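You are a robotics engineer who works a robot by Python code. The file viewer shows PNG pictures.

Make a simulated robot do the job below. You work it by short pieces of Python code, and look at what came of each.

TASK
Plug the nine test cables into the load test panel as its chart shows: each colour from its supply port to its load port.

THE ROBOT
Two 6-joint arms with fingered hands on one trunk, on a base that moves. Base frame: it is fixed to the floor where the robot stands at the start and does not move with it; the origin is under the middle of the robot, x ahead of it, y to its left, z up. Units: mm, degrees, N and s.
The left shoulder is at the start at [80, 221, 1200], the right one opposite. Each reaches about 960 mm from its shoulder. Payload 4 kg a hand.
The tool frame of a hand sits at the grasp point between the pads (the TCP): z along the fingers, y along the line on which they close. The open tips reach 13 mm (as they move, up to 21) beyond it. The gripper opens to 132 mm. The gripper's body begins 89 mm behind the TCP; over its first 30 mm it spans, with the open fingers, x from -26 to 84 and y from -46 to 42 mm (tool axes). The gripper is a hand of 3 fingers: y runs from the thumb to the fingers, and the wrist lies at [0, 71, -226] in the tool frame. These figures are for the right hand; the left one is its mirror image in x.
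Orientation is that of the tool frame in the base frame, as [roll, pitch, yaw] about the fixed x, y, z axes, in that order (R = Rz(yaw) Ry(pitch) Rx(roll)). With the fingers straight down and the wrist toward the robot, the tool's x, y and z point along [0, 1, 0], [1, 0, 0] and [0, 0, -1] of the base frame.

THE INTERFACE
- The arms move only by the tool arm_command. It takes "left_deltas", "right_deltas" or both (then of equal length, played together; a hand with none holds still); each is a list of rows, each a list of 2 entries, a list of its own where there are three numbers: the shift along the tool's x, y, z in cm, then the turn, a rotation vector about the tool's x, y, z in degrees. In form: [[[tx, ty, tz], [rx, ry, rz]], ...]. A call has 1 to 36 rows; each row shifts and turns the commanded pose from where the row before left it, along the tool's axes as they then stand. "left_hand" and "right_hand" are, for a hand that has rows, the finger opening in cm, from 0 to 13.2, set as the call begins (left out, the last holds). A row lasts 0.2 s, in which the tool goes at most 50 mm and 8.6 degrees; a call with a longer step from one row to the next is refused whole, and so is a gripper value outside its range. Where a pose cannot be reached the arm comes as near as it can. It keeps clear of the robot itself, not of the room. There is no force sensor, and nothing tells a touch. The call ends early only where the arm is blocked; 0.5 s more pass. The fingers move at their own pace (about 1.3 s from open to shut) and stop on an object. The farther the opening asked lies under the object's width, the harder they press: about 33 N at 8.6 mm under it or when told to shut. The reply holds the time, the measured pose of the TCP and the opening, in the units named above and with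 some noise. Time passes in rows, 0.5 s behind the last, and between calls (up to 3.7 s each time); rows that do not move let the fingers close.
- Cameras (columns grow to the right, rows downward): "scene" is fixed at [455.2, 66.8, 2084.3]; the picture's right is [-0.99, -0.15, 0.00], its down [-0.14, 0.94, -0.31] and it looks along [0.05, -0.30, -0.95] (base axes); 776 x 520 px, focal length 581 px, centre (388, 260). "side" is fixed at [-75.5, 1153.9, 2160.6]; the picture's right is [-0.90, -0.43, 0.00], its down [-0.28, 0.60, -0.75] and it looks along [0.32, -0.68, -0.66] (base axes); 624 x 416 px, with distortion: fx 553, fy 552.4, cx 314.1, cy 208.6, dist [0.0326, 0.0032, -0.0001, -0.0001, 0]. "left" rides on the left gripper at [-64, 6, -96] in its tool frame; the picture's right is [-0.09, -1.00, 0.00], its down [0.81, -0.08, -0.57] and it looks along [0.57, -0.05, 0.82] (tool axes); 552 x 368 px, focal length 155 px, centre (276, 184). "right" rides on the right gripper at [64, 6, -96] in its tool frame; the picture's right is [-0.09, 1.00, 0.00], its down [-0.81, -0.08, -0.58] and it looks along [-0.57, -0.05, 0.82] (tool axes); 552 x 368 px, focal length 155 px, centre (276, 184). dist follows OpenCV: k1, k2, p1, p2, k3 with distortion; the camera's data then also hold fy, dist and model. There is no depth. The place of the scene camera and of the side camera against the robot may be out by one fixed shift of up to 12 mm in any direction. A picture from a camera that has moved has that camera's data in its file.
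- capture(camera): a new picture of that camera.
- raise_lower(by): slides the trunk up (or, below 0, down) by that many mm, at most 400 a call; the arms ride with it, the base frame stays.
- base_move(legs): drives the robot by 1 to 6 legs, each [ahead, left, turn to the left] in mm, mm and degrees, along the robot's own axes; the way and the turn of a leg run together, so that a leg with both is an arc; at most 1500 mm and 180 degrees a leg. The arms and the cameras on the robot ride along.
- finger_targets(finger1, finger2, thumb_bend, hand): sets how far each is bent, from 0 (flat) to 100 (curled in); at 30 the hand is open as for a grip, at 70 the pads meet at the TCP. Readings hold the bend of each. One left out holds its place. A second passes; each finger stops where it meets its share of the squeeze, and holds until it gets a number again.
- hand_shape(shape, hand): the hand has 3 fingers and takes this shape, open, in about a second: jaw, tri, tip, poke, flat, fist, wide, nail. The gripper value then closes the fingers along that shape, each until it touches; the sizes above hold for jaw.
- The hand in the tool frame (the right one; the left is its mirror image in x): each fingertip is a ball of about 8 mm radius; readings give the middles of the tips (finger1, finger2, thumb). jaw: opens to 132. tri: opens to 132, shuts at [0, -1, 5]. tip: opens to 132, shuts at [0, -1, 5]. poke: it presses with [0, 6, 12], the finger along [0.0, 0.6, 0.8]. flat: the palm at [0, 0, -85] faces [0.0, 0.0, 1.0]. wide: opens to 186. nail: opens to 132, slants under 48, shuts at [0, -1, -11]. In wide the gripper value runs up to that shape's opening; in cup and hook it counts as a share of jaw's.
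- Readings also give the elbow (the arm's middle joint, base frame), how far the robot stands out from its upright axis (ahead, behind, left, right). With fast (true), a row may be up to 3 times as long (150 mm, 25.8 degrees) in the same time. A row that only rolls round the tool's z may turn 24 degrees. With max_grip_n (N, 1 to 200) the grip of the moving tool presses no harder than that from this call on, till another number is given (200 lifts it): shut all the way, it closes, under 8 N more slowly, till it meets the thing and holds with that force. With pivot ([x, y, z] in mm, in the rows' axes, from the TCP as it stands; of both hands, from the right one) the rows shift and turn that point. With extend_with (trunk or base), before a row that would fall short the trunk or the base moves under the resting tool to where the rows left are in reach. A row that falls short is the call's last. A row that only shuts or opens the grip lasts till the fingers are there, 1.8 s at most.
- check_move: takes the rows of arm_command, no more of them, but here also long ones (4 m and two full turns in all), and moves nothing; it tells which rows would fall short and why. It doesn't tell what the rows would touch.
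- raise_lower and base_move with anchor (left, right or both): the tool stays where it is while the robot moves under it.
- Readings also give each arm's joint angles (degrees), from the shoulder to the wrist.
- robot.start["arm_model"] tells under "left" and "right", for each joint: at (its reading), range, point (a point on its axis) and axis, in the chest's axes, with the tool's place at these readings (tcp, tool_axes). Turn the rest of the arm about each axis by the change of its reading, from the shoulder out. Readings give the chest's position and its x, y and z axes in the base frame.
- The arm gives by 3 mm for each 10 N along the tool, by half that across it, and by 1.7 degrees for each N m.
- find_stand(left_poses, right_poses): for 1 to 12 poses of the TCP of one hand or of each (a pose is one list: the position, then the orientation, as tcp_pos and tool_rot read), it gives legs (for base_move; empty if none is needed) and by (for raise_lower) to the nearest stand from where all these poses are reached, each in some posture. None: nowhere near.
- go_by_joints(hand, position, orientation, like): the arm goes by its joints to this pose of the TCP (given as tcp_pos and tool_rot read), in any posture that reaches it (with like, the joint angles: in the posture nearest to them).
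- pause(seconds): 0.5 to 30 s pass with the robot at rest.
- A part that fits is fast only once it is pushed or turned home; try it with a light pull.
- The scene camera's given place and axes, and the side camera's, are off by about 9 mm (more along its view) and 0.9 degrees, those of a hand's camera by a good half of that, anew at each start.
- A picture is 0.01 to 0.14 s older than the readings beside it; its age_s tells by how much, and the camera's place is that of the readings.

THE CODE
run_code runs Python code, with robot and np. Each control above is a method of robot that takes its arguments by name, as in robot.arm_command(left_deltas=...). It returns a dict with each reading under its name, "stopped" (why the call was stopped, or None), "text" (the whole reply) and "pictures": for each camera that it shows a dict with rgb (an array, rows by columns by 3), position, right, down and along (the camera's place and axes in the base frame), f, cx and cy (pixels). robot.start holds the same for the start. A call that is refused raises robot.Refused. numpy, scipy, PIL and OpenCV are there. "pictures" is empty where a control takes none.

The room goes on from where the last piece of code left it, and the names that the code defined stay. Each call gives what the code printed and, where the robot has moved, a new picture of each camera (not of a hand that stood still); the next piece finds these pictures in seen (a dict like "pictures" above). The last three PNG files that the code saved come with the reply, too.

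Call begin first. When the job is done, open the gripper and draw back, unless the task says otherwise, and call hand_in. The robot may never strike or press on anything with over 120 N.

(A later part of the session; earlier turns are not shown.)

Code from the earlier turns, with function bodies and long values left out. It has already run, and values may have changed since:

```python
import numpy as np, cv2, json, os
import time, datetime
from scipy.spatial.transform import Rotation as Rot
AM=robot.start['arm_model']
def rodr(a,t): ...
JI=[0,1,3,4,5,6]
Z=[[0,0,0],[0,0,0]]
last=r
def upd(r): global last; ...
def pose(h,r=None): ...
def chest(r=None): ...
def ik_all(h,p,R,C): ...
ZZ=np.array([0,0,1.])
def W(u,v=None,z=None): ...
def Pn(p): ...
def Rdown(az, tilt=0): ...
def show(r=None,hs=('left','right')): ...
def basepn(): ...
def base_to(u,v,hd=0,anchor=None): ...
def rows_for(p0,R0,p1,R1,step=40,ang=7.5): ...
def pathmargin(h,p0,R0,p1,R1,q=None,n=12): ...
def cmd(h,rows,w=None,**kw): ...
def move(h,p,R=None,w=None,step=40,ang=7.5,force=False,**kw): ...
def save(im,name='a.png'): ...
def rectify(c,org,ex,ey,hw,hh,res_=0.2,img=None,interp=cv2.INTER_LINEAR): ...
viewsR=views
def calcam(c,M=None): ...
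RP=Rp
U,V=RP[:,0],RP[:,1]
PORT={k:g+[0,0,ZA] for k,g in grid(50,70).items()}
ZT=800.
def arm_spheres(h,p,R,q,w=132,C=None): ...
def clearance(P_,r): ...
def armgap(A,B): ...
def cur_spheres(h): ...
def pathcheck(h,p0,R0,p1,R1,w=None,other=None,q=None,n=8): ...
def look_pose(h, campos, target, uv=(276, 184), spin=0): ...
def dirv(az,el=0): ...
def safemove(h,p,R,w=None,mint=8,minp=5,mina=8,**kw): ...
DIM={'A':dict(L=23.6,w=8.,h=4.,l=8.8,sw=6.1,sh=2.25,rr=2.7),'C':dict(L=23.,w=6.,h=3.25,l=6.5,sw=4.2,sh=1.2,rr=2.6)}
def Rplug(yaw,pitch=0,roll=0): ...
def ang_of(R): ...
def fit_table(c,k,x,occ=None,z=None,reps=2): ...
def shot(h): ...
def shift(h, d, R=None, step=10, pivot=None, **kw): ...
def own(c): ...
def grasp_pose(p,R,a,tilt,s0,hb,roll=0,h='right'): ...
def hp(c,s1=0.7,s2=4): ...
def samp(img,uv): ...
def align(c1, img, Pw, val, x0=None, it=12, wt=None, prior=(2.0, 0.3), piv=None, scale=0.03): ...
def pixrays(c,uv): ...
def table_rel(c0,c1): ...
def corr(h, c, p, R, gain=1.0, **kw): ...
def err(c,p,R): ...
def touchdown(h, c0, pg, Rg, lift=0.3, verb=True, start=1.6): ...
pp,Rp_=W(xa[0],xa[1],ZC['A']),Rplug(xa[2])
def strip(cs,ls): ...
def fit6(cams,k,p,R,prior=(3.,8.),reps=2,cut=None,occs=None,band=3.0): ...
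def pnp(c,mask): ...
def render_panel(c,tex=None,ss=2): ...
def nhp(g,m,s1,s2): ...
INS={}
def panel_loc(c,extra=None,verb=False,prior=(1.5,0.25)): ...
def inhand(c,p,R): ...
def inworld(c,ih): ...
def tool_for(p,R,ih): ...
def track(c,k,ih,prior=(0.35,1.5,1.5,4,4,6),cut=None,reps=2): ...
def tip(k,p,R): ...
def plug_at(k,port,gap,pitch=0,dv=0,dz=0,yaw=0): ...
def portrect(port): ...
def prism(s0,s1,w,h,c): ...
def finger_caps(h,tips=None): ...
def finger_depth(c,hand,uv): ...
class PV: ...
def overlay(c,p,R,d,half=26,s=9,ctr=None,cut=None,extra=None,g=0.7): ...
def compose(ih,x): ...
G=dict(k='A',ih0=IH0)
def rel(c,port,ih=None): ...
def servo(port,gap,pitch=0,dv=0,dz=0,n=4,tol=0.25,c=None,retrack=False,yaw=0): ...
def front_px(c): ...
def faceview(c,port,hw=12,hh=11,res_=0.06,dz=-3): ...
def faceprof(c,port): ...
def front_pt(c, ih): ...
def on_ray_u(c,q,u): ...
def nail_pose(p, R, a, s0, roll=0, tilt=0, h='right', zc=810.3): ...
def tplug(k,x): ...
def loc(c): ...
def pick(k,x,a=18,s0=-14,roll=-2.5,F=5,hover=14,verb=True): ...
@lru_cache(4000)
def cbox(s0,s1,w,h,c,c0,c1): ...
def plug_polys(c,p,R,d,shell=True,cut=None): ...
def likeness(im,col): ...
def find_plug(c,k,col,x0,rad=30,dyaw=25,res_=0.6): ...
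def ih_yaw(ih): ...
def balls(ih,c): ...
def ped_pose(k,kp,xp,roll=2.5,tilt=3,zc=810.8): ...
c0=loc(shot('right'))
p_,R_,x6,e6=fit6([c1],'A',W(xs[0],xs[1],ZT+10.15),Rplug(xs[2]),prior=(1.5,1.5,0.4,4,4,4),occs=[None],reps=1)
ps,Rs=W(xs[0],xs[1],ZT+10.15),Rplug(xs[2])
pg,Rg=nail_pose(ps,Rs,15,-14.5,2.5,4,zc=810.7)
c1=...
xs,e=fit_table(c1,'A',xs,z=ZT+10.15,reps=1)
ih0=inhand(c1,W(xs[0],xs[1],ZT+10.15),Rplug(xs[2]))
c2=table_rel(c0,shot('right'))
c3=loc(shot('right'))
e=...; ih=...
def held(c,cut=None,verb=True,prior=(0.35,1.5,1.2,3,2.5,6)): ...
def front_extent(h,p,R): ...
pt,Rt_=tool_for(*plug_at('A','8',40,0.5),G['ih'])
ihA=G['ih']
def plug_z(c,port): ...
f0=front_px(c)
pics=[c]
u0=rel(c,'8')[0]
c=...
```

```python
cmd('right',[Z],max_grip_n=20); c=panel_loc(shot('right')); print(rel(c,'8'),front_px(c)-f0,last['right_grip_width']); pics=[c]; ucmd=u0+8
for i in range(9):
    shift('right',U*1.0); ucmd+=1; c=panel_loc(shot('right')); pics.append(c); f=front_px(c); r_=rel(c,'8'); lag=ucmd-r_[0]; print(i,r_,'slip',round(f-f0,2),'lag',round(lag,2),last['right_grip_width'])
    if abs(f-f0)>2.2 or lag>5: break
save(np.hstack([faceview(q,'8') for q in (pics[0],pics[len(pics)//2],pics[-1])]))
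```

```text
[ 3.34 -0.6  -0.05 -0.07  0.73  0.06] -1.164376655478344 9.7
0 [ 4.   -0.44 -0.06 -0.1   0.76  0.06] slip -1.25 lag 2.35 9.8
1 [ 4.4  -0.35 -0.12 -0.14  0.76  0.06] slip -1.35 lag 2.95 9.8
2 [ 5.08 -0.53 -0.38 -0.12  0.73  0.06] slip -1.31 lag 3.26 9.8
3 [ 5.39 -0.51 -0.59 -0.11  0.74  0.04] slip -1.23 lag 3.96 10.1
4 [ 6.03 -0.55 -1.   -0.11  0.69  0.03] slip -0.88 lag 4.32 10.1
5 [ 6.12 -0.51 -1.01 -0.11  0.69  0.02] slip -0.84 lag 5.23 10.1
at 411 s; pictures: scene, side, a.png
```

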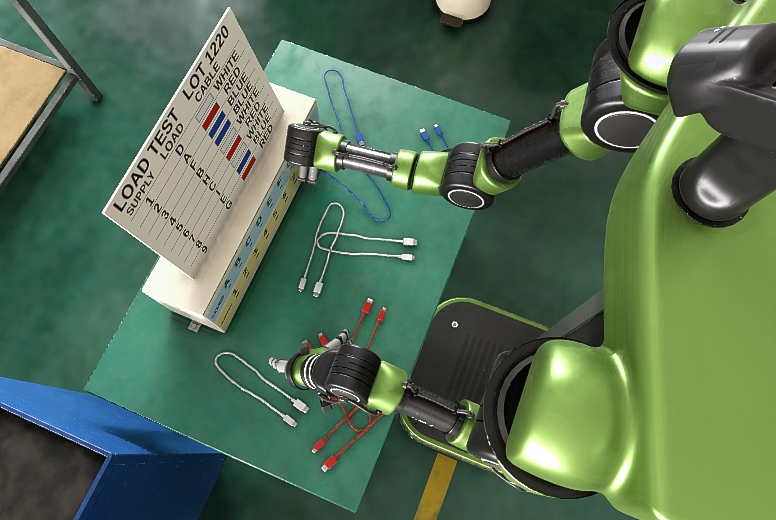

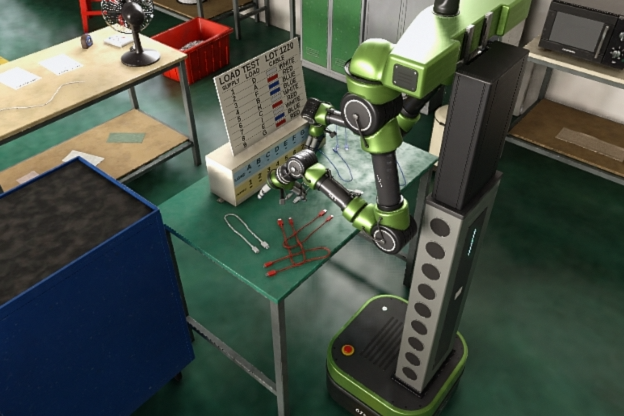

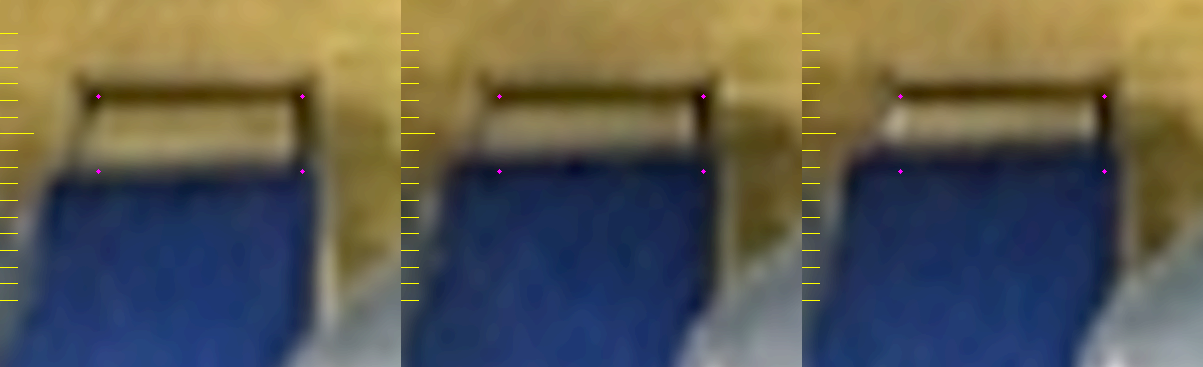

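```python
print('panel_loc step',[np.round(q['dx'][:3]@RP,2) for q in pics],c['tips'].ravel(),last['chest position'],last['robot x, y, heading'])
ih,x,e=track(c,'A',G['ih0'],cut=4.0,prior=(2,1.5,0.7,3,2.5,6)); print(x,e,rel(c,'8',ih),balls(ih,c).ravel(),front_extent('right',c['tp'],c['tR']))
tg=W(-10,-150,890); p,R=look_pose('left',W(-110,75,900),tg,(325,200),0); print(pathcheck('left',*pose('left'),p,R)); safemove('left',p+V*60-U*40,R); safemove('left',p,R)
cl=panel_loc(shot('left'))
save(np.hstack([overlay(c,*inworld(c,ih),DIM['A'],half=35,s=9,cut=4.0),overlay(cl,pp,Rp_,None,half=63,s=5,ctr=(315,205))]))
```

```text
panel_loc step [array([-0.49,  0.66,  0.16]), array([-0.03, -0.3 , -0.42]), array([-0.01, -0.33, -0.42]), array([ 0.01,  0.02, -0.5 ]), array([ 0.09,  0.07, -0.55]), array([-0.11, -0.4 ,  0.23]), array([-0.13, -0.43,  0.23])] [ 11.7  11.9 -12.3 -12.1  13.3 -10.9   0.  -11.6 -13.2] [168.6, -179.9, 1450.3] [167.6, -177.3, -13.7]
[-0.31  1.99  0.1  -0.4   0.24  5.56] 0.5919973926229003 [ 5.79  0.97 -1.25  1.15  1.27  1.17] [-33.36   7.54   0.25 -10.05  12.7    0.85 -18.17 -13.86   1.38] [-4.87 -7.4  -5.15 -7.19 -4.11]
({'joint': 18, 'table': 58, 'panel': 14, 'arm': 53}, array([ -23.5 ,    6.54,    0.  ,   81.5 ,   25.62,  -32.  , -152.3 ]))
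at 414 s; pictures: scene, left, side, a.png
```

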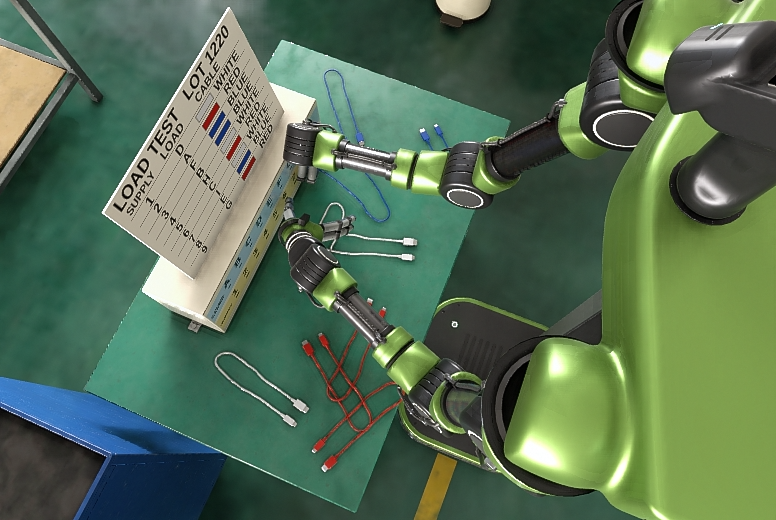

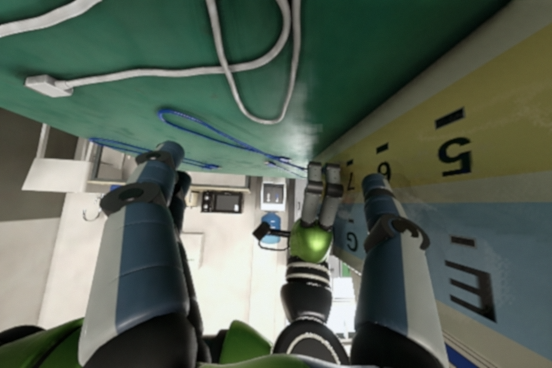

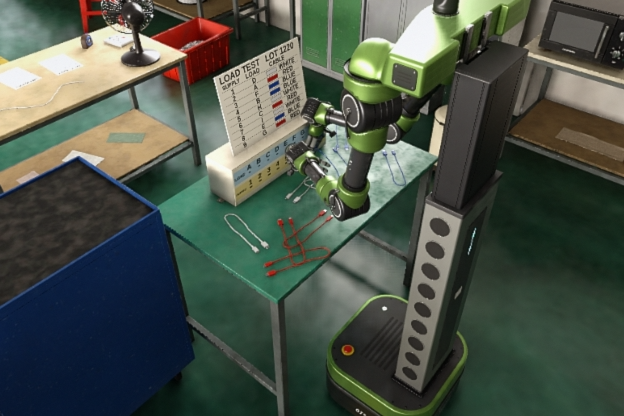

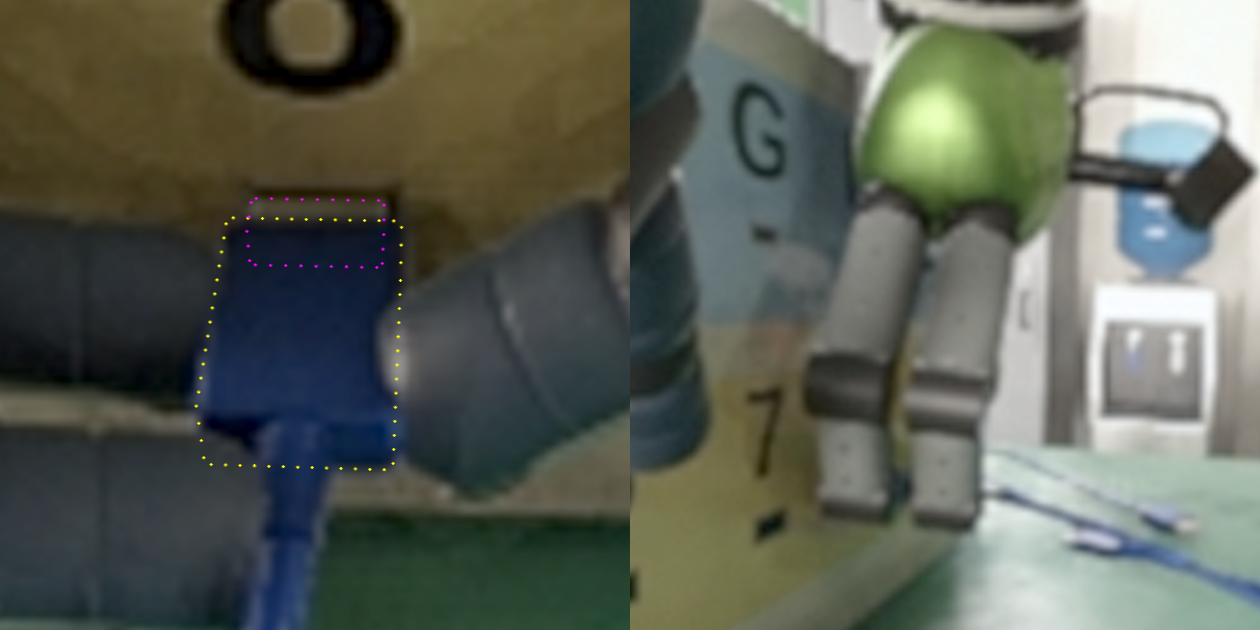

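```python
def depth(c,port):
    # how far the body's front is from the face, if the plug is at the port's height
    q=front_pt(c,G['ih']); a,b=Pn(c['position']),Pn(q); zt=PORT[port][2]+DIM[G['k']]['h']-0.3+0.62*0
    return -(a+(b-a)*(zt-a[2])/(b[2]-a[2]))[0]
def rock(c,port,rv,d=(0,0,0)):
    R=c['tR']; piv=R.T@(W(PORT[port])-c['tp'])
    return cmd('right',[[[float(t) for t in R.T@RP@np.array(d,float)/10],[float(t) for t in R.T@RP@np.array(rv,float)]]],pivot=[float(t) for t in piv])
safemove('left',p+V*100-U*60+ZZ*40,R)
print('gap',[round(depth(q,'8'),2) for q in pics])
rock(c,'8',(0,0,0),(-1,0,0.8)); ucmd-=1
for rv in [(0,0,0),(0,0,-2),(0,0,2),(0,2,0),(0,-4,0),(0,2,0)]:
    rock(c,'8',rv); c=panel_loc(shot('right')); r_=rel(c,'8'); print(rv,r_,'gap %.2f lag %.2f'%(depth(c,'8'),ucmd-r_[0]),last['right_grip_width'])
save(faceview(c,'8'))
```

```text
gap [np.float64(7.27), np.float64(6.69), np.float64(6.46), np.float64(6.08), np.float64(5.92), np.float64(5.49), np.float64(5.36)]
(0, 0, 0) [ 8.18 -0.59 -0.24 -0.13  0.67  0.06] gap 3.01 lag 2.17 10.2
(0, 0, -2) [ 8.18 -0.72  0.06 -1.77  0.66  0.06] gap 2.03 lag 2.17 10.2
(0, 0, 2) [ 8.18 -0.41  0.27 -0.33  0.4   0.07] gap 1.60 lag 2.17 10.2
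(0, 2, 0) [ 8.26 -0.59  0.38 -0.25 -1.13 -0.  ] gap 1.48 lag 2.09 10.2
(0, -4, 0) [ 8.47 -0.69  0.54  0.    2.43  0.23] gap 1.94 lag 1.87 10.2
(0, 2, 0) [ 8.56 -0.67  0.11  0.05  0.72  0.06] gap 1.47 lag 1.79 10.2
at 420 s; pictures: scene, left, side, a.png
```

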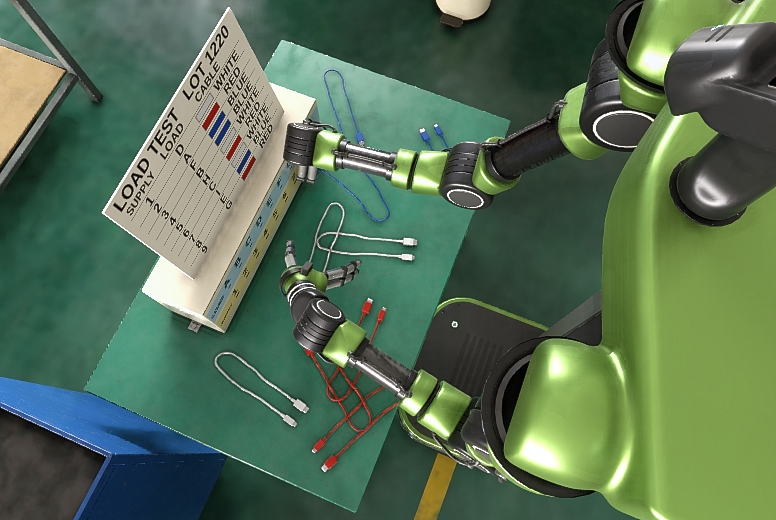

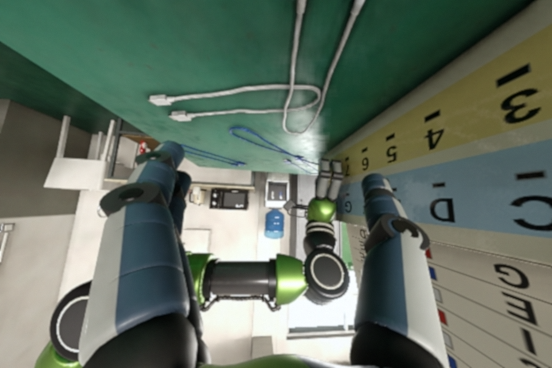

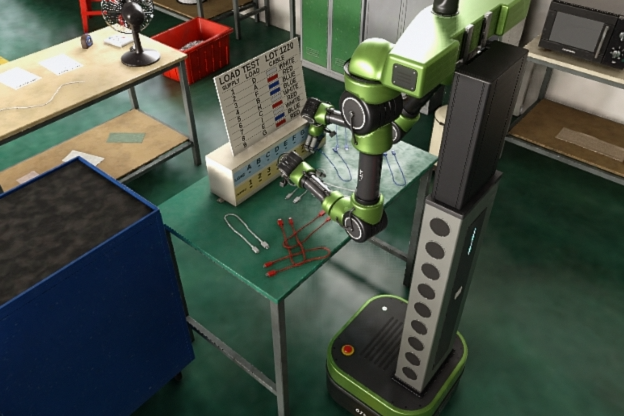

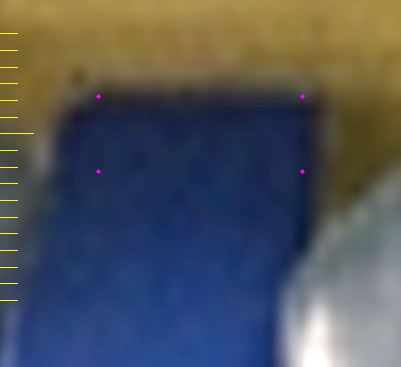

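```python
for d in (1,1,1):
    shift('right',U*d); ucmd+=d; upd(robot.pause(seconds=1.0)); c=panel_loc(shot('right')); r_=rel(c,'8'); print(r_,'gap %.2f lag %.2f'%(depth(c,'8'),ucmd-r_[0]),last['right_grip_width'])
cA=c
shift('right',-U*(ucmd-r_[0]-0.5)); cmd('right',[Z,Z],w=22); c=panel_loc(shot('right')); cB=c; print('gap %.2f'%depth(c,'8'),Pn(c['tp']))
shift('right',-U*12+ZZ*10); shift('right',-U*12+ZZ*25); INS['8']='b'
move('right',W(-32,-150,870),Rdown(180,0),w=50)
c=panel_loc(shot('right'))
def seat(c,port,verb=True):
    k='A' if port.isdigit() else 'C'; best=None
    for g in (0.3,2.5):
        p,R,x,e=fit6([c],k,W(PORT[port]+[-g,0,0]),Rplug(0),prior=(3,0.3,0.12,1.5,1.0,1.5),occs=[None],cut=g,reps=1)
        if best is None or e<best[0]: best=(e,p,R)
    e,p,R=best
    if verb: print('seat',port,Pn(p)-PORT[port],ang_of(R),round(e,2))
    return p,R
ps,Rs=seat(c,'8')
save(np.hstack([faceview(cA,'8'),faceview(cB,'8'),cv2.resize(overlay(c,ps,Rs,DIM['A'],half=25,s=9,cut=0.3,extra=[portrect('8')]),(367,367))]))
```

```text
[ 8.69 -0.92  0.23  0.09  0.52  0.03] gap 1.66 lag 2.66 10.2
[ 9.24 -1.01  0.22  0.09  0.55  0.03] gap 1.31 lag 3.11 10.2
[ 9.85 -1.01  0.23  0.08  0.56  0.03] gap 0.79 lag 3.50 10.2
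gap -1.01 [ -17.15 -152.27  834.07]
seat 8 [-0.13  0.22 -0.08] [ 0.57 -0.44  0.09] 0.71
at 430 s; pictures: scene, right, side, a.png
```

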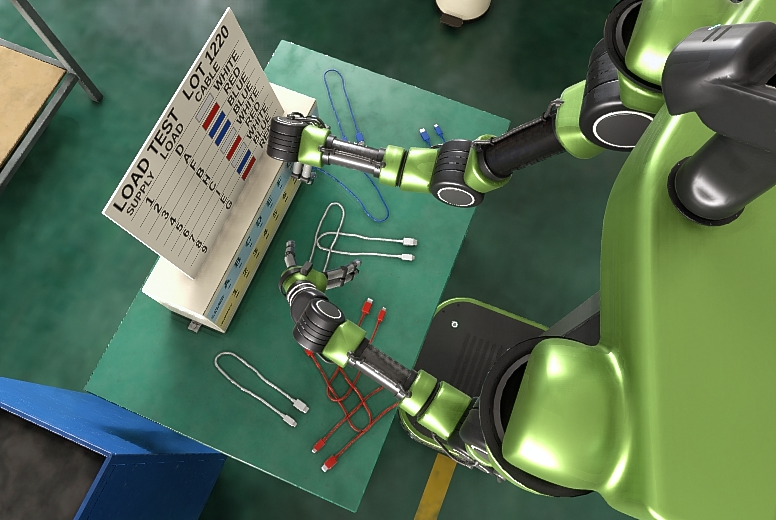

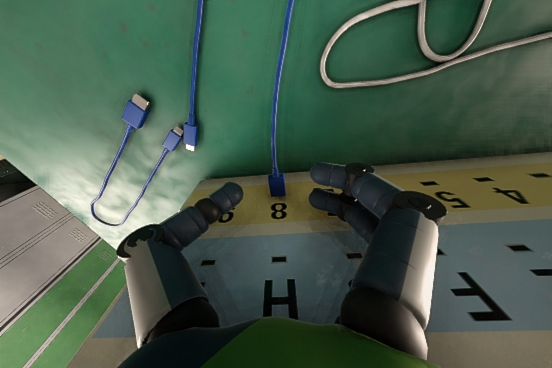

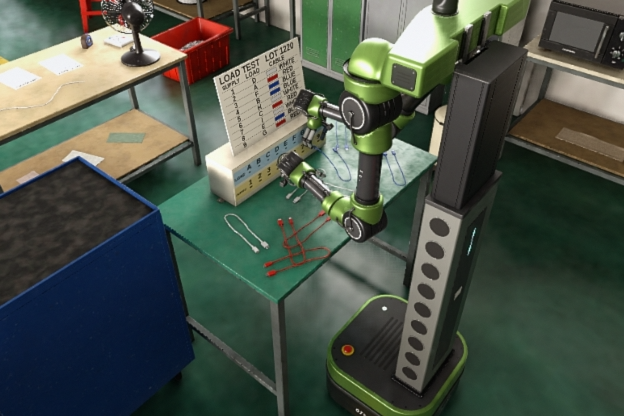

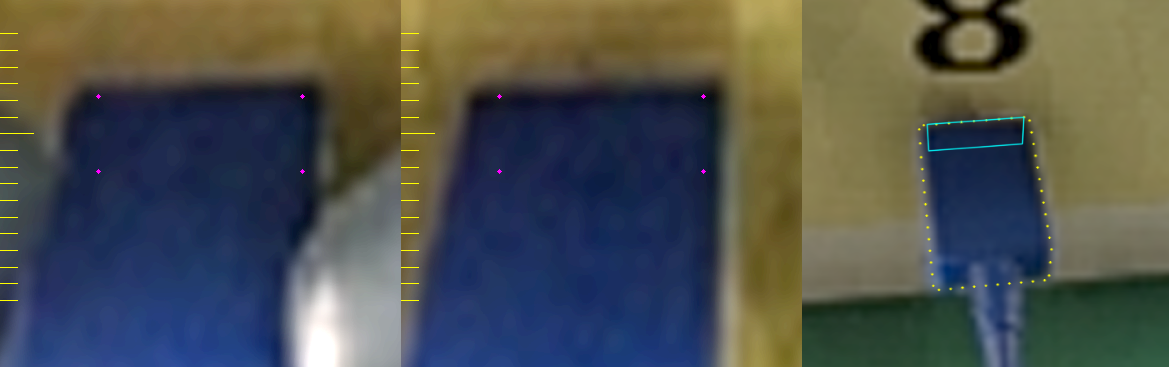

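```python
move('right',W(-110,-170,930),Rdown(190),w=24)
upd(robot.raise_lower(by=110)); show()
C=chest(); pk=C[:3,3]+C[:3,:3]@[330,470,-470]
o,q=pathcheck('left',*pose('left'),pk,Rdown(0)); print(o,q)
safemove('left',pk,Rdown(0),w=30)
move('right',W(-260,-330,1030),Rdown(215))
def topview(c=None,lo=(-430,-480),hi=(20,540),res_=0.9,z=None):
    c=c or robot.capture(camera='scene')['pictures']['scene']; off=np.array([5,16,0]) if 'hand' not in c else np.zeros(3)
    org=W(np.array([(lo[0]+hi[0])/2,(lo[1]+hi[1])/2,z or ZT+4])+off); hw,hh=(hi[1]-lo[1])/2,(hi[0]-lo[0])/2
    im=np.ascontiguousarray(rectify(c,org,-V,-U,hw,hh,res_,interp=cv2.INTER_CUBIC)[0])
    for v in range(-500,600,100):
        for u in range(-400,100,100):
            x,y=int((hi[1]-v)/res_),int((hi[0]-u)/res_); cv2.circle(im,(x,y),2,(255,255,0),-1)
            if u==-400: cv2.putText(im,str(v),(x-14,im.shape[0]-4),0,0.4,(255,255,0),1)
            if v==-400: cv2.putText(im,str(u),(im.shape[1]-38,y+4),0,0.4,(255,255,0),1)
    return im
cw=shot('right')
move('right',W(-260,-520,1080),Rdown(225)); show()
save(topview())
```

```text
t 433.0 stopped None base [167.7, -177.3, -13.7] chest [171.1, -180.3, 1558.7]
  left panel [-156.4    65.97 1031.2 ] rot [-177.8, -47.0, -103.8] w 132.1 q [-11.6, -7.9, 0.0, 104.5, 33.7, -45.1, -161.9]
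  right panel [-108.54 -169.83 1039.5 ] rot [179.9, -0.3, 175.2] w 22.9 q [-6.0, 10.1, 0.0, 98.0, -40.9, -101.9, -104.3]
{'joint': 15, 'table': 221, 'panel': 111, 'arm': 217} [  35.32   -7.26    0.    125.99  -31.3   -92.07 -134.95]
Traceback (most recent call last):
  File "code71", line 19, in <module>
    move('right',W(-260,-520,1080),Rdown(225)); show()
    ~~~~^^^^^^^^^^^^^^^^^^^^^^^^^^^^^^^^^^^^^^
  File "code10", line 31, in move
    if mg<0.5 and not force: raise RuntimeError(f'joint margin {mg:.1f} q={q}')
                             ^^^^^^^^^^^^^^^^^^^^^^^^^^^^^^^^^^^^^^^^^^^^^^^^^^
RuntimeError: joint margin -14.2 q=[  52.54    6.21    0.    109.31    4.37  -75.82 -186.25]
at 438 s; pictures: scene, right, left, side
```

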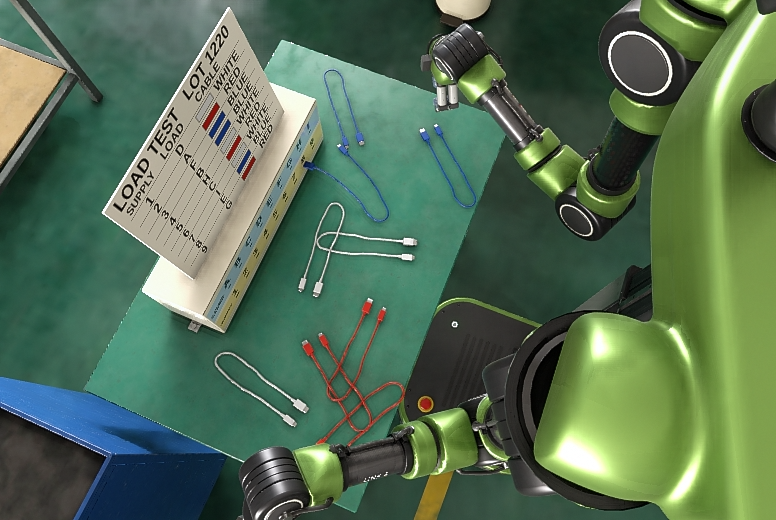

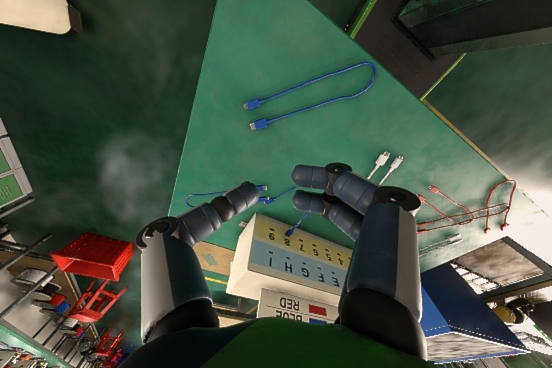

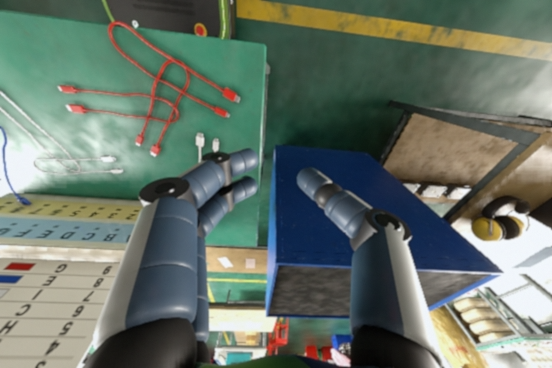

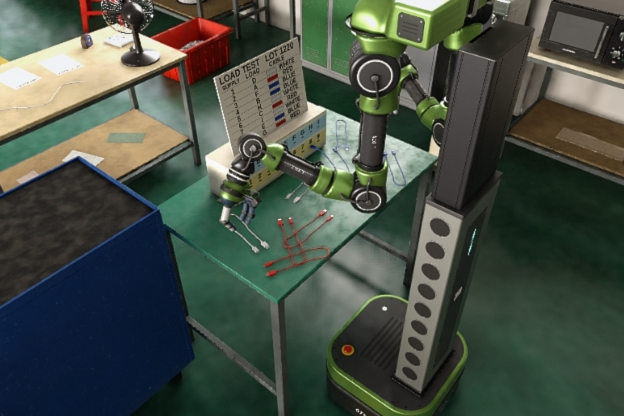

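```python
save(topview())
cq=calcam(viewsR[-1]); 
a1=rectify(calcam(viewsR[6]),W(-125,-15,803),-V,-U,70,45,0.25,interp=cv2.INTER_CUBIC)[0]
a2=rectify(shot('left'),W(-300,300,803),-V,-U,140,112,0.625,interp=cv2.INTER_CUBIC)[0]
save(np.hstack([a1[:358],a2[:358]]),'b.png')
```

```text
at 438 s; pictures: a.png, b.png
```

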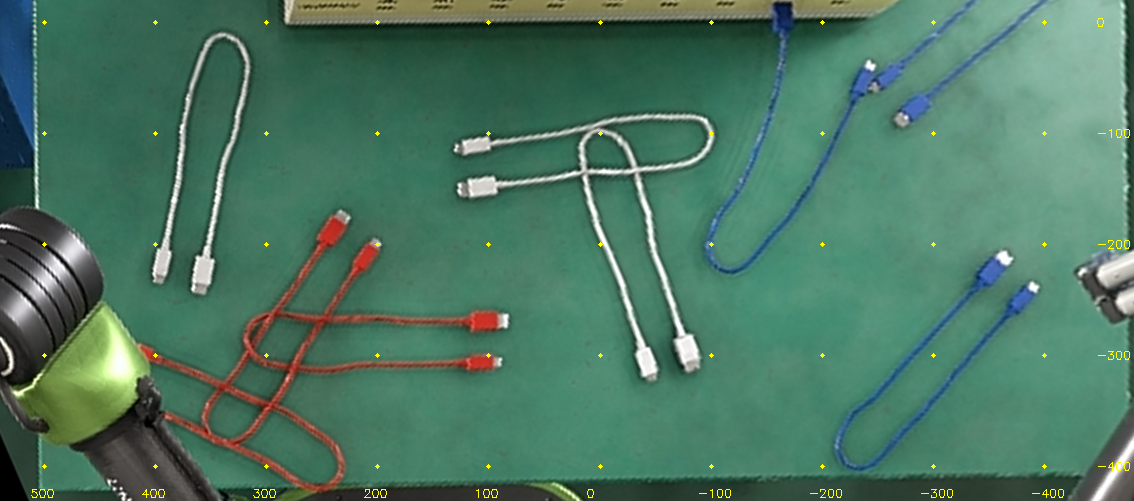

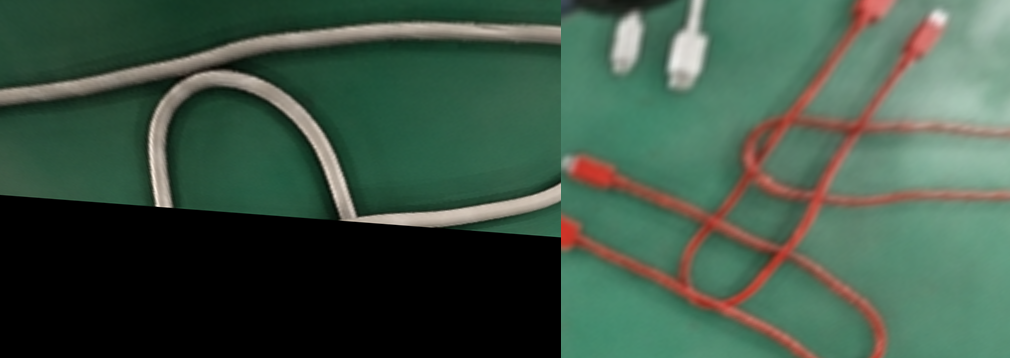

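```python
def Cst(u,v,z,hd=0):
    T=np.eye(4); T[:3,:3]=RP@rodr([0,0,1],np.radians(hd)); T[:3,3]=W(u+2,v,z); return T
def seq_margin(keys,C,h='right'):
    # keys: (u,v,z,az) with az unwrapped; margin along the way, wrist kept in one family
    worst=99; q=None; rg=np.array(AM[h]['range'])
    for i,k in enumerate(keys):
        k=np.array(k,float); k0=np.array(keys[i-1],float) if i else k; n=max(1,int(abs(k[3]-k0[3])/25),int(np.linalg.norm(k[:3]-k0[:3])/150))
        for s in np.arange(1,n+1)/n:
            kk=k0+(k-k0)*s; o=[t[1] for t in ik_all(h,W(kk[:3]),Rdown(kk[3]),C) if t[1][5]<0 and abs(t[1][0])<107]
            if not o: return -99
            qq=o[0] if q is None else q+(o[0]-q+180)%360-180; q=qq; m=np.minimum(q-rg[:,0],rg[:,1]-q); m[3]-=12; m[0]=min(m[0],q[0]+65+8)
            worst=min(worst,m[JI].min())
            if worst<-5: return worst
    return worst
def best_stand(keys,need=9,top=3):
    b,hd=basepn(); z0=last['chest position'][2]; m0=seq_margin(keys,chest())
    if m0>=need: return [(m0,None)]
    out=[]
    for u in (-660,-590,-520):
        for v in range(-200,251,75):
            for z in (1470,1580):
                for h_ in (0,20,-20):
                    if h_ and (u>-560 or abs(v)>180): continue
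                    m=seq_margin(keys,Cst(u,v,z,h_)); out.append((min(m,need+4)-np.hypot(u-b[0],v-b[1])/150-abs(z-z0)/150-abs(h_-hd)/12-abs(h_)/20,round(m),(u,v,z,h_)))
    out.sort(key=lambda t:-t[0]); return [(round(m0),'now')]+[o[1:] for o in out[:top]]
def stand(u,v,z,hd=0):
    # hands must be high and back from the panel
    dz=z-last['chest position'][2]
    if dz>8: upd(robot.raise_lower(by=float(min(dz,last['trunk travel left (down, up)'][1]-1))))
    base_to(u,v,hd)
    if dz<-8: upd(robot.raise_lower(by=float(dz)))
    if last['stopped']: print('STOPPED',last['stopped'])
def az_of(R): x=RP.T@R[:,0]; return np.degrees(np.arctan2(x[1],x[0]))
def az_now():
    # unwrapped so that the last joint's range is one piece
    q=last['right_joint angles']; az=az_of(pose('right')[1]); mid=basepn()[1]-q[0]+90-q[6]; return mid+(az-mid+180)%360-180
def az_fit(az,p):
    C=chest(); o=[t[1] for t in ik_all('right',p,Rdown(az),C) if t[1][5]<0 and abs(t[1][0])<107]; q=o[0]; mid=basepn()[1]-q[0]+90-q[6]; return mid+(az-mid+180)%360-180
def travel(p,R,step=40,ang=7.5,via=(),az1=None,w=None,**kw):
    # go to (p,R), turning about the vertical the way the wrist allows; via: points on the way
    p0,R0=pose('right'); a0=az_now(); a1=az_fit(az_of(R),p) if az1 is None else az1
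    L0=Rdown(a0).T@R0; L1=Rdown(a1).T@R; dv=Rot.from_matrix(L0.T@L1).as_rotvec()
    P_=np.array([p0]+[v[0] if isinstance(v,tuple) else v for v in via]+[p]); cum=np.r_[0,np.cumsum(np.linalg.norm(np.diff(P_,axis=0),axis=1)+1e-3)]
    A_=np.array([a0]+[v[1] if isinstance(v,tuple) else a0+(a1-a0)*cum[i+1]/cum[-1] for i,v in enumerate(via)]+[a1]); rows=[]; q=None; pa,Ra=p0,R0; worst=99; other=cur_spheres('left'); gap=999
    for i in range(len(P_)-1):
        n=max(1,int(np.ceil(abs(A_[i+1]-A_[i])/30)))
        for s in np.arange(1,n+1)/n:
            f=(cum[i]+(cum[i+1]-cum[i])*s)/cum[-1]; pb=P_[i]+(P_[i+1]-P_[i])*s; Rb=Rdown(A_[i]+(A_[i+1]-A_[i])*s)@L0@Rot.from_rotvec(dv*f).as_matrix()
            mg,q=pathmargin('right',pa,Ra,pb,Rb,q,n=3); worst=min(worst,mg); rows+=rows_for(pa,Ra,pb,Rb,step,ang); pa,Ra=pb,Rb
            A=arm_spheres('right',pb,Rb,q,w or 24); gap=min(gap,clearance(*A)['panel'],armgap(A,other)-10)
    if worst<1 or gap<-3: raise RuntimeError(f'travel: joint margin {worst:.1f}, clearance {gap:.0f}, az {a0:.0f}->{a1:.0f}, q={q}')
    return cmd('right',rows,w,**kw)
def shape(s,w):
    if last['right_shape']!=s: upd(robot.hand_shape(shape=s,hand='right'))
    cmd('right',[Z],w=w,max_grip_n=30)
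def loc(c):
    if Pn(c['position'])[0]>-230 and c['along']@U>0.35:
        cc=panel_loc(c)
        if 'sd' in cc and cc['sd'][2]<0.5: return cc
    return c
def look_plug(k,col,x,rad=14,dyaw=16,c=None,z=None):
    c=c or loc(shot('right')); x_,sc=find_plug(c,k,col,x,rad=rad,dyaw=dyaw); x1,e=fit_table(c,k,x_,z=z); return c,x1,sc,e
def weak_pick(k,col,x,front=False,a=18,s0=-14,roll=-2.5,F=5,zc=810.3):
    w=24 if k=='A' else 21
    def gp(x):
        p,R=tplug(k,x)
        if front: return nail_pose(p+R@[-23,0,0],R@rodr([0,0,1],np.pi),0,-5.5,roll,zc=zc)
        return nail_pose(p,R,a,s0,roll,zc=zc)
    pg,Rg=gp(x); p0=pose('right')[0]; zt=max(p0[2],pg[2]+45)
    if np.linalg.norm(p0-pg)>40: travel(pg+[0,0,45],Rg,via=[np.r_[p0[:2],zt],np.r_[pg[:2],zt]])
    shape('nail',w+12); move('right',pg+[0,0,20],Rg)
    c0,x,sc,e=look_plug(k,col,x); pg,Rg=gp(x)
    if sc<0.7: raise RuntimeError(f'plug not found {sc} {x}')
    corr('right',c0,pg+[0,0,10],Rg,w=w); c=shot('right'); c1=table_rel(c0,c)
    if 'sd' not in c0: # average the two noisy poses
        d=(c['tp']-c1['tp'])/2; c1=dict(c1,tp=c1['tp']+d,position=c1['position']+d)
    c0=c1; x,e=fit_table(c0,k,x,reps=1); pg,Rg=gp(x)
    corr('right',c0,pg+[0,0,2.0],Rg); c1=table_rel(c0,shot('right')); z1=err(c1,pg,Rg)[2]
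    corr('right',c1,pg+[0,0,-1.8],Rg); c1=table_rel(c0,shot('right')); z2=err(c1,pg,Rg)[2]; shift('right',[0,0,float(np.clip(z2+1.8-0.9,0,4))])
    c1=table_rel(c0,shot('right')); x1,e1=fit_table(c1,k,x,reps=1); e_=err(c1,pg,Rg)
    if e_[2]>2.0: raise RuntimeError(f'fingers stand too high {e_}')
    cmd('right',[Z],w=0,max_grip_n=F); w2=last['right_grip_width']; c2=shot('right')
    shift('right',[0,0,16],step=8); c3=shot('right')
    ih0=inhand(c1,*tplug(k,x1)); G.clear(); G.update(k=k,col=col,ih0=ih0,front=front)
    ih,xx,e=track(c3,k,ih0,prior=(0.7,2,1.5,5,4,8)); G['ih']=G['fit']=ih; G['pics']=[c1,c2,c3]; G['x1']=x1
    print('pick',x1,'sc %.2f'%sc,'z',round(z2,1),e_[:3],'w',w2,last['right_grip_width'],'fit',xx,round(e,2))
    return last['right_grip_width']>(7 if k=='A' else 3.5) and abs(xx[2])<2.5
def set_down(x,zc,w=None,via=(),az1=None,press=0.8,hover=10,step=15):
    k=G['k']; pt,Rt_=tool_for(W(x[0],x[1],zc),Rplug(x[2]),G['ih'])
    travel(pt+[0,0,hover],Rt_,via=via,az1=az1,step=step,ang=6); c=shot('right'); return c,pt,Rt_
def stack_on(kp,colp,xp,anti=False,via=(),az1=None,side=1):
    k=G['k']; zc=ZT+2*DIM[kp]['h']+DIM[k]['h']
    def tgt(xp):
        R=Rplug(xp[2]); p=W(xp[0],xp[1],zc)
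        if anti: return p+R@[-23.2,0,0],R@rodr([0,0,1],np.pi)
        return p+R@[0.5,0,0],R
    pt,Rt_=tool_for(*tgt(xp),G['ih']); side_v=tgt(xp)[1][:,1]*side
    travel(pt+[0,0,14]+side_v*0+tgt(xp)[1][:,0]*(32 if not G['front'] else -32)+[0,0,8],Rt_,via=via,az1=az1,step=15,ang=6)
    c0,xp,sc,e=look_plug(kp,colp,xp,rad=12,dyaw=16); G['cped']=c0; G['xp']=xp
    if sc<0.6: raise RuntimeError(f'pedestal not found {sc} {xp}')
    ih,xx,e2=track(c0,k,G['ih0'],prior=(0.7,2,1.5,5,4,8),reps=1) if False else (G['ih'],0,0)
    pt,Rt_=tool_for(*tgt(xp),ih); corr('right',c0,pt+[0,0,7],Rt_); c1=table_rel(c0,shot('right'))
    corr('right',c1,pt+[0,0,2],Rt_); c1=table_rel(c0,shot('right')); corr('right',c1,pt+[0,0,-0.8],Rt_); c1=table_rel(c0,shot('right')); e_=err(c1,pt,Rt_)
    cmd('right',[Z],w=21 if k=='A' else 18,max_grip_n=30); c2=table_rel(c0,shot('right')); p,R=tgt(xp)
    xs,e=fit_table(c2,k,np.r_[Pn(p)[:2],ang_of(R)[0]],z=zc); _,_,x6,e6=fit6([c2],k,W(xs[0],xs[1],zc),Rplug(xs[2]),prior=(1.5,1.5,0.5,5,5,4),occs=[None],reps=1)
    print('stack: pedestal',xp,'sc %.2f'%sc,'err',e_[:3],'on top',xs,Rplug(xs[2]).T@(W(xs[0],xs[1],zc)-p),'tilt',x6[3:],round(e,2)); G.update(cs=c2,xs=xs,zs=zc)
    return xs
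def regrasp(sh='nail',a=None,s0=None,tilt=None,F=14):
    k=G['k']; xs,zc,c0=G['xs'],G['zs'],G['cs']; a=a or (15 if k=='A' else 16); s0=s0 or -15; tilt=(4 if sh=='nail' else 3) if tilt is None else tilt; w=21 if k=='A' else 18
    def gp(xs):
        ps,Rs=W(xs[0],xs[1],zc),Rplug(xs[2])
        if sh=='nail': return nail_pose(ps,Rs,a,s0,2.5,tilt,zc=810.7)
        pg,Rg=grasp_pose(ps,Rs,a,tilt,s0,0,2.5); pg[2]+=810.6-min((pg+Rg@t)[2] for t in[(12,15,5.2),(-12,15,5.2),(0,-15,4)]); return pg,Rg
    pg,Rg=gp(xs); c1=c0
    if sh!=last['right_shape'] or G.get('front') or np.degrees(np.linalg.norm(Rot.from_matrix(Rg.T@pose('right')[1]).as_rotvec()))>20:
        shift('right',[0,0,22]); travel(pg+[0,0,30],Rg); shape(sh,w+3); move('right',pg+[0,0,12],Rg); c0=c1=loc(shot('right')); xs,e=fit_table(c1,k,xs,z=zc); pg,Rg=gp(xs)
        corr('right',c1,pg+[0,0,2],Rg); c1=table_rel(c0,shot('right'))
    for i in range(3):
        corr('right',c1,pg,Rg,1 if i==0 else 0.8); c1=table_rel(c0,shot('right')); e_=err(c1,pg,Rg)
        if np.abs(e_[:3]).max()<0.7: break
    xs,e=fit_table(c1,k,xs,z=zc,reps=1); ih0=inhand(c1,W(xs[0],xs[1],zc),Rplug(xs[2])); G.update(ih0=ih0,front=False)
    cmd('right',[Z,Z],w=0,max_grip_n=6); cmd('right',[Z,Z],max_grip_n=F); c2=shot('right')
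    shift('right',[0,0,20],step=8); c3=shot('right'); ih,xx,e=track(c3,k,ih0,prior=(0.5,2,1.5,5,4,8)); G['ih']=G['fit']=ih; G['pics']=[c1,c2,c3]
    print('regrasp err',e_[:3],'w',last['right_grip_width'],'fit',xx,round(e,2),'balls',balls(ih,c3).ravel())
def pics_strip(name='a.png',more=[]):
    ims=[overlay(q,*inworld(q,G['ih']),DIM[G['k']] if i==2 else None,half=25,s=5) for i,q in enumerate(G['pics'])]; save(np.hstack(more+ims),name)
keys=[(-149,92,850,293),(-149,92,798,293),(-113,100,800,290),(-120,60,850,250),(-60,0,840,191),(-20,0,835,191)]
t0=time.time(); print(best_stand(keys),time.time()-t0,az_now())
```

```text
[(-99, 'now'), (19, (-520, 100, 1580, 0)), (16, (-520, 25, 1580, 0)), (14, (-590, 25, 1470, 0))] 0.36777758598327637 214.9092636549595
at 438 s; pictures: none, as the robot has not moved
```

```python
stand(-525,70,1580); print(basepn(),last['chest position'])
move('right',W(-200,-100,930),Rdown(235))
travel(W(-165,92,880),Rdown(293),az1=293)
ok=weak_pick('A','w',(-149,112,93)); print(ok)
pics_strip()
```

```text
(array([-523.96,   65.4 ]), np.float64(-0.2907363450405107)) [289.6, -211.2, 1577.9]
pick [-152.47  118.7    97.03] sc 1.28 z 0.4 [-0.17  0.29  0.37] w 10.5 9.4 fit [ 0.3   0.09  0.1  -1.05 -2.15  6.26] 0.65
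True
at 454 s; pictures: scene, right, left, side, a.png
```

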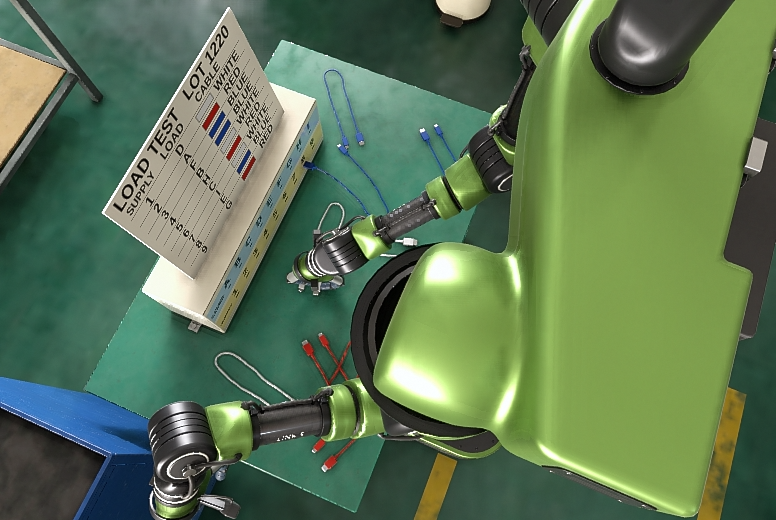

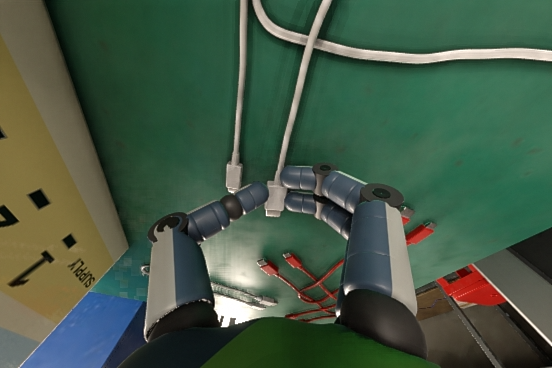

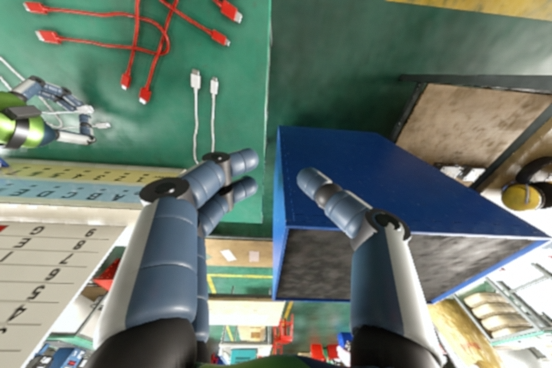

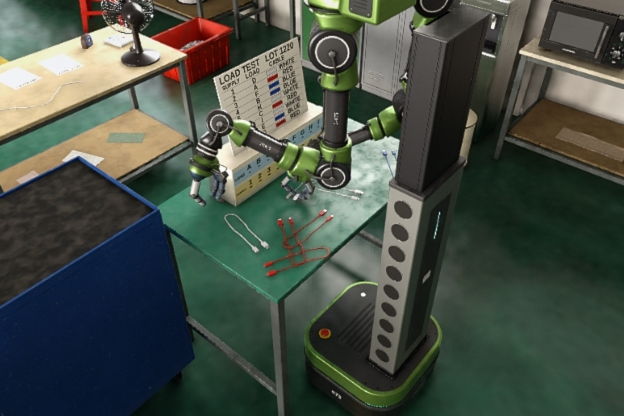

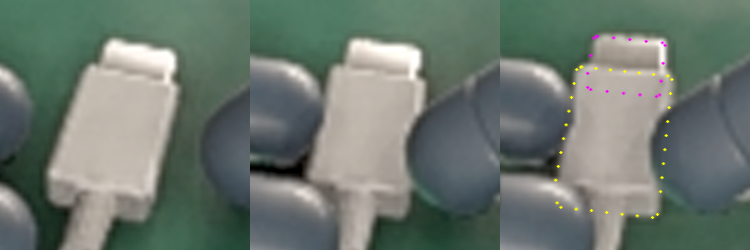

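```python
def stack_on(kp,colp,xp,anti=False,via=(),az1=None,rad=12):
    k=G['k']; zc=ZT+2*DIM[kp]['h']+DIM[k]['h']
    def tgt(xp):
        R=Rplug(xp[2]); p=W(xp[0],xp[1],zc)
        if anti: return p+R@[-23.2,0,0],R@rodr([0,0,1],np.pi)
        return p+R@[0.5,0,0],R
    pt,Rt_=tool_for(*tgt(xp),G['ih']); R=tgt(xp)[1]; sg=-1 if G['front'] else 1
    travel(pt+[0,0,13]+sg*R@[12,32,0],Rt_,via=via,az1=az1,step=15,ang=6)
    c0,xp,sc,e=look_plug(kp,colp,xp,rad=rad,dyaw=16); G['cped']=c0; G['xp']=xp
    if sc<0.6: raise RuntimeError(f'pedestal not found {sc} {xp}')
    ih,xx,e2=track(c0,k,G['ih'],prior=(0.5,1,1,3,3,4),reps=1); G['ih']=ih
    pt,Rt_=tool_for(*tgt(xp),ih); corr('right',c0,pt+[0,0,8],Rt_); c1=table_rel(c0,shot('right'))
    corr('right',c1,pt+[0,0,2],Rt_); c1=table_rel(c0,shot('right')); corr('right',c1,pt+[0,0,-0.8],Rt_); c1=table_rel(c0,shot('right')); e_=err(c1,pt,Rt_)
    cmd('right',[Z],w=21 if k=='A' else 18,max_grip_n=30); c2=table_rel(c0,shot('right')); p,R=tgt(xp)
    xs,e=fit_table(c2,k,np.r_[Pn(p)[:2],ang_of(R)[0]],z=zc); _,_,x6,e6=fit6([c2],k,W(xs[0],xs[1],zc),Rplug(xs[2]),prior=(1.5,1.5,0.5,5,5,4),occs=[None],reps=1)
    off=R.T@(W(xs[0],xs[1],zc)-p)
    print('stack: pedestal',xp,'sc %.2f'%sc,'err',e_[:3],'on top',xs,off,'tilt',x6[3:],round(e,2)); G.update(cs=c2,xs=xs,zs=zc)
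    G['spics']=[overlay(c0,*tplug(kp,xp),DIM[kp],half=25,s=5),overlay(c2,W(xs[0],xs[1],zc),Rplug(xs[2]),DIM[k],half=25,s=5)]
    return np.abs(off[:2]).max()<3.5 and np.abs(x6[3:5]).max()<4
ok=stack_on('C','w',(-116,120,95))
if ok: regrasp('jaw'); pics_strip(more=G['spics'])
else: save(np.hstack(G['spics']))
```

```text
stack: pedestal [-114.56  124.41   97.97] sc 1.22 err [0.39 0.61 1.47] on top [-112.97  128.24   88.7 ] [ 3.08 -2.1   0.  ] tilt [0. 0. 0.] 0.57
regrasp err [ 0.31 -0.45 -0.06] w 9.7 fit [-0.09  1.52 -0.03 -2.49 -0.56  7.62] 0.58 balls [-33.98   8.1    0.79 -10.02  13.63   3.29 -17.77 -13.91   1.46]
at 470 s; pictures: scene, right, side, a.png
```

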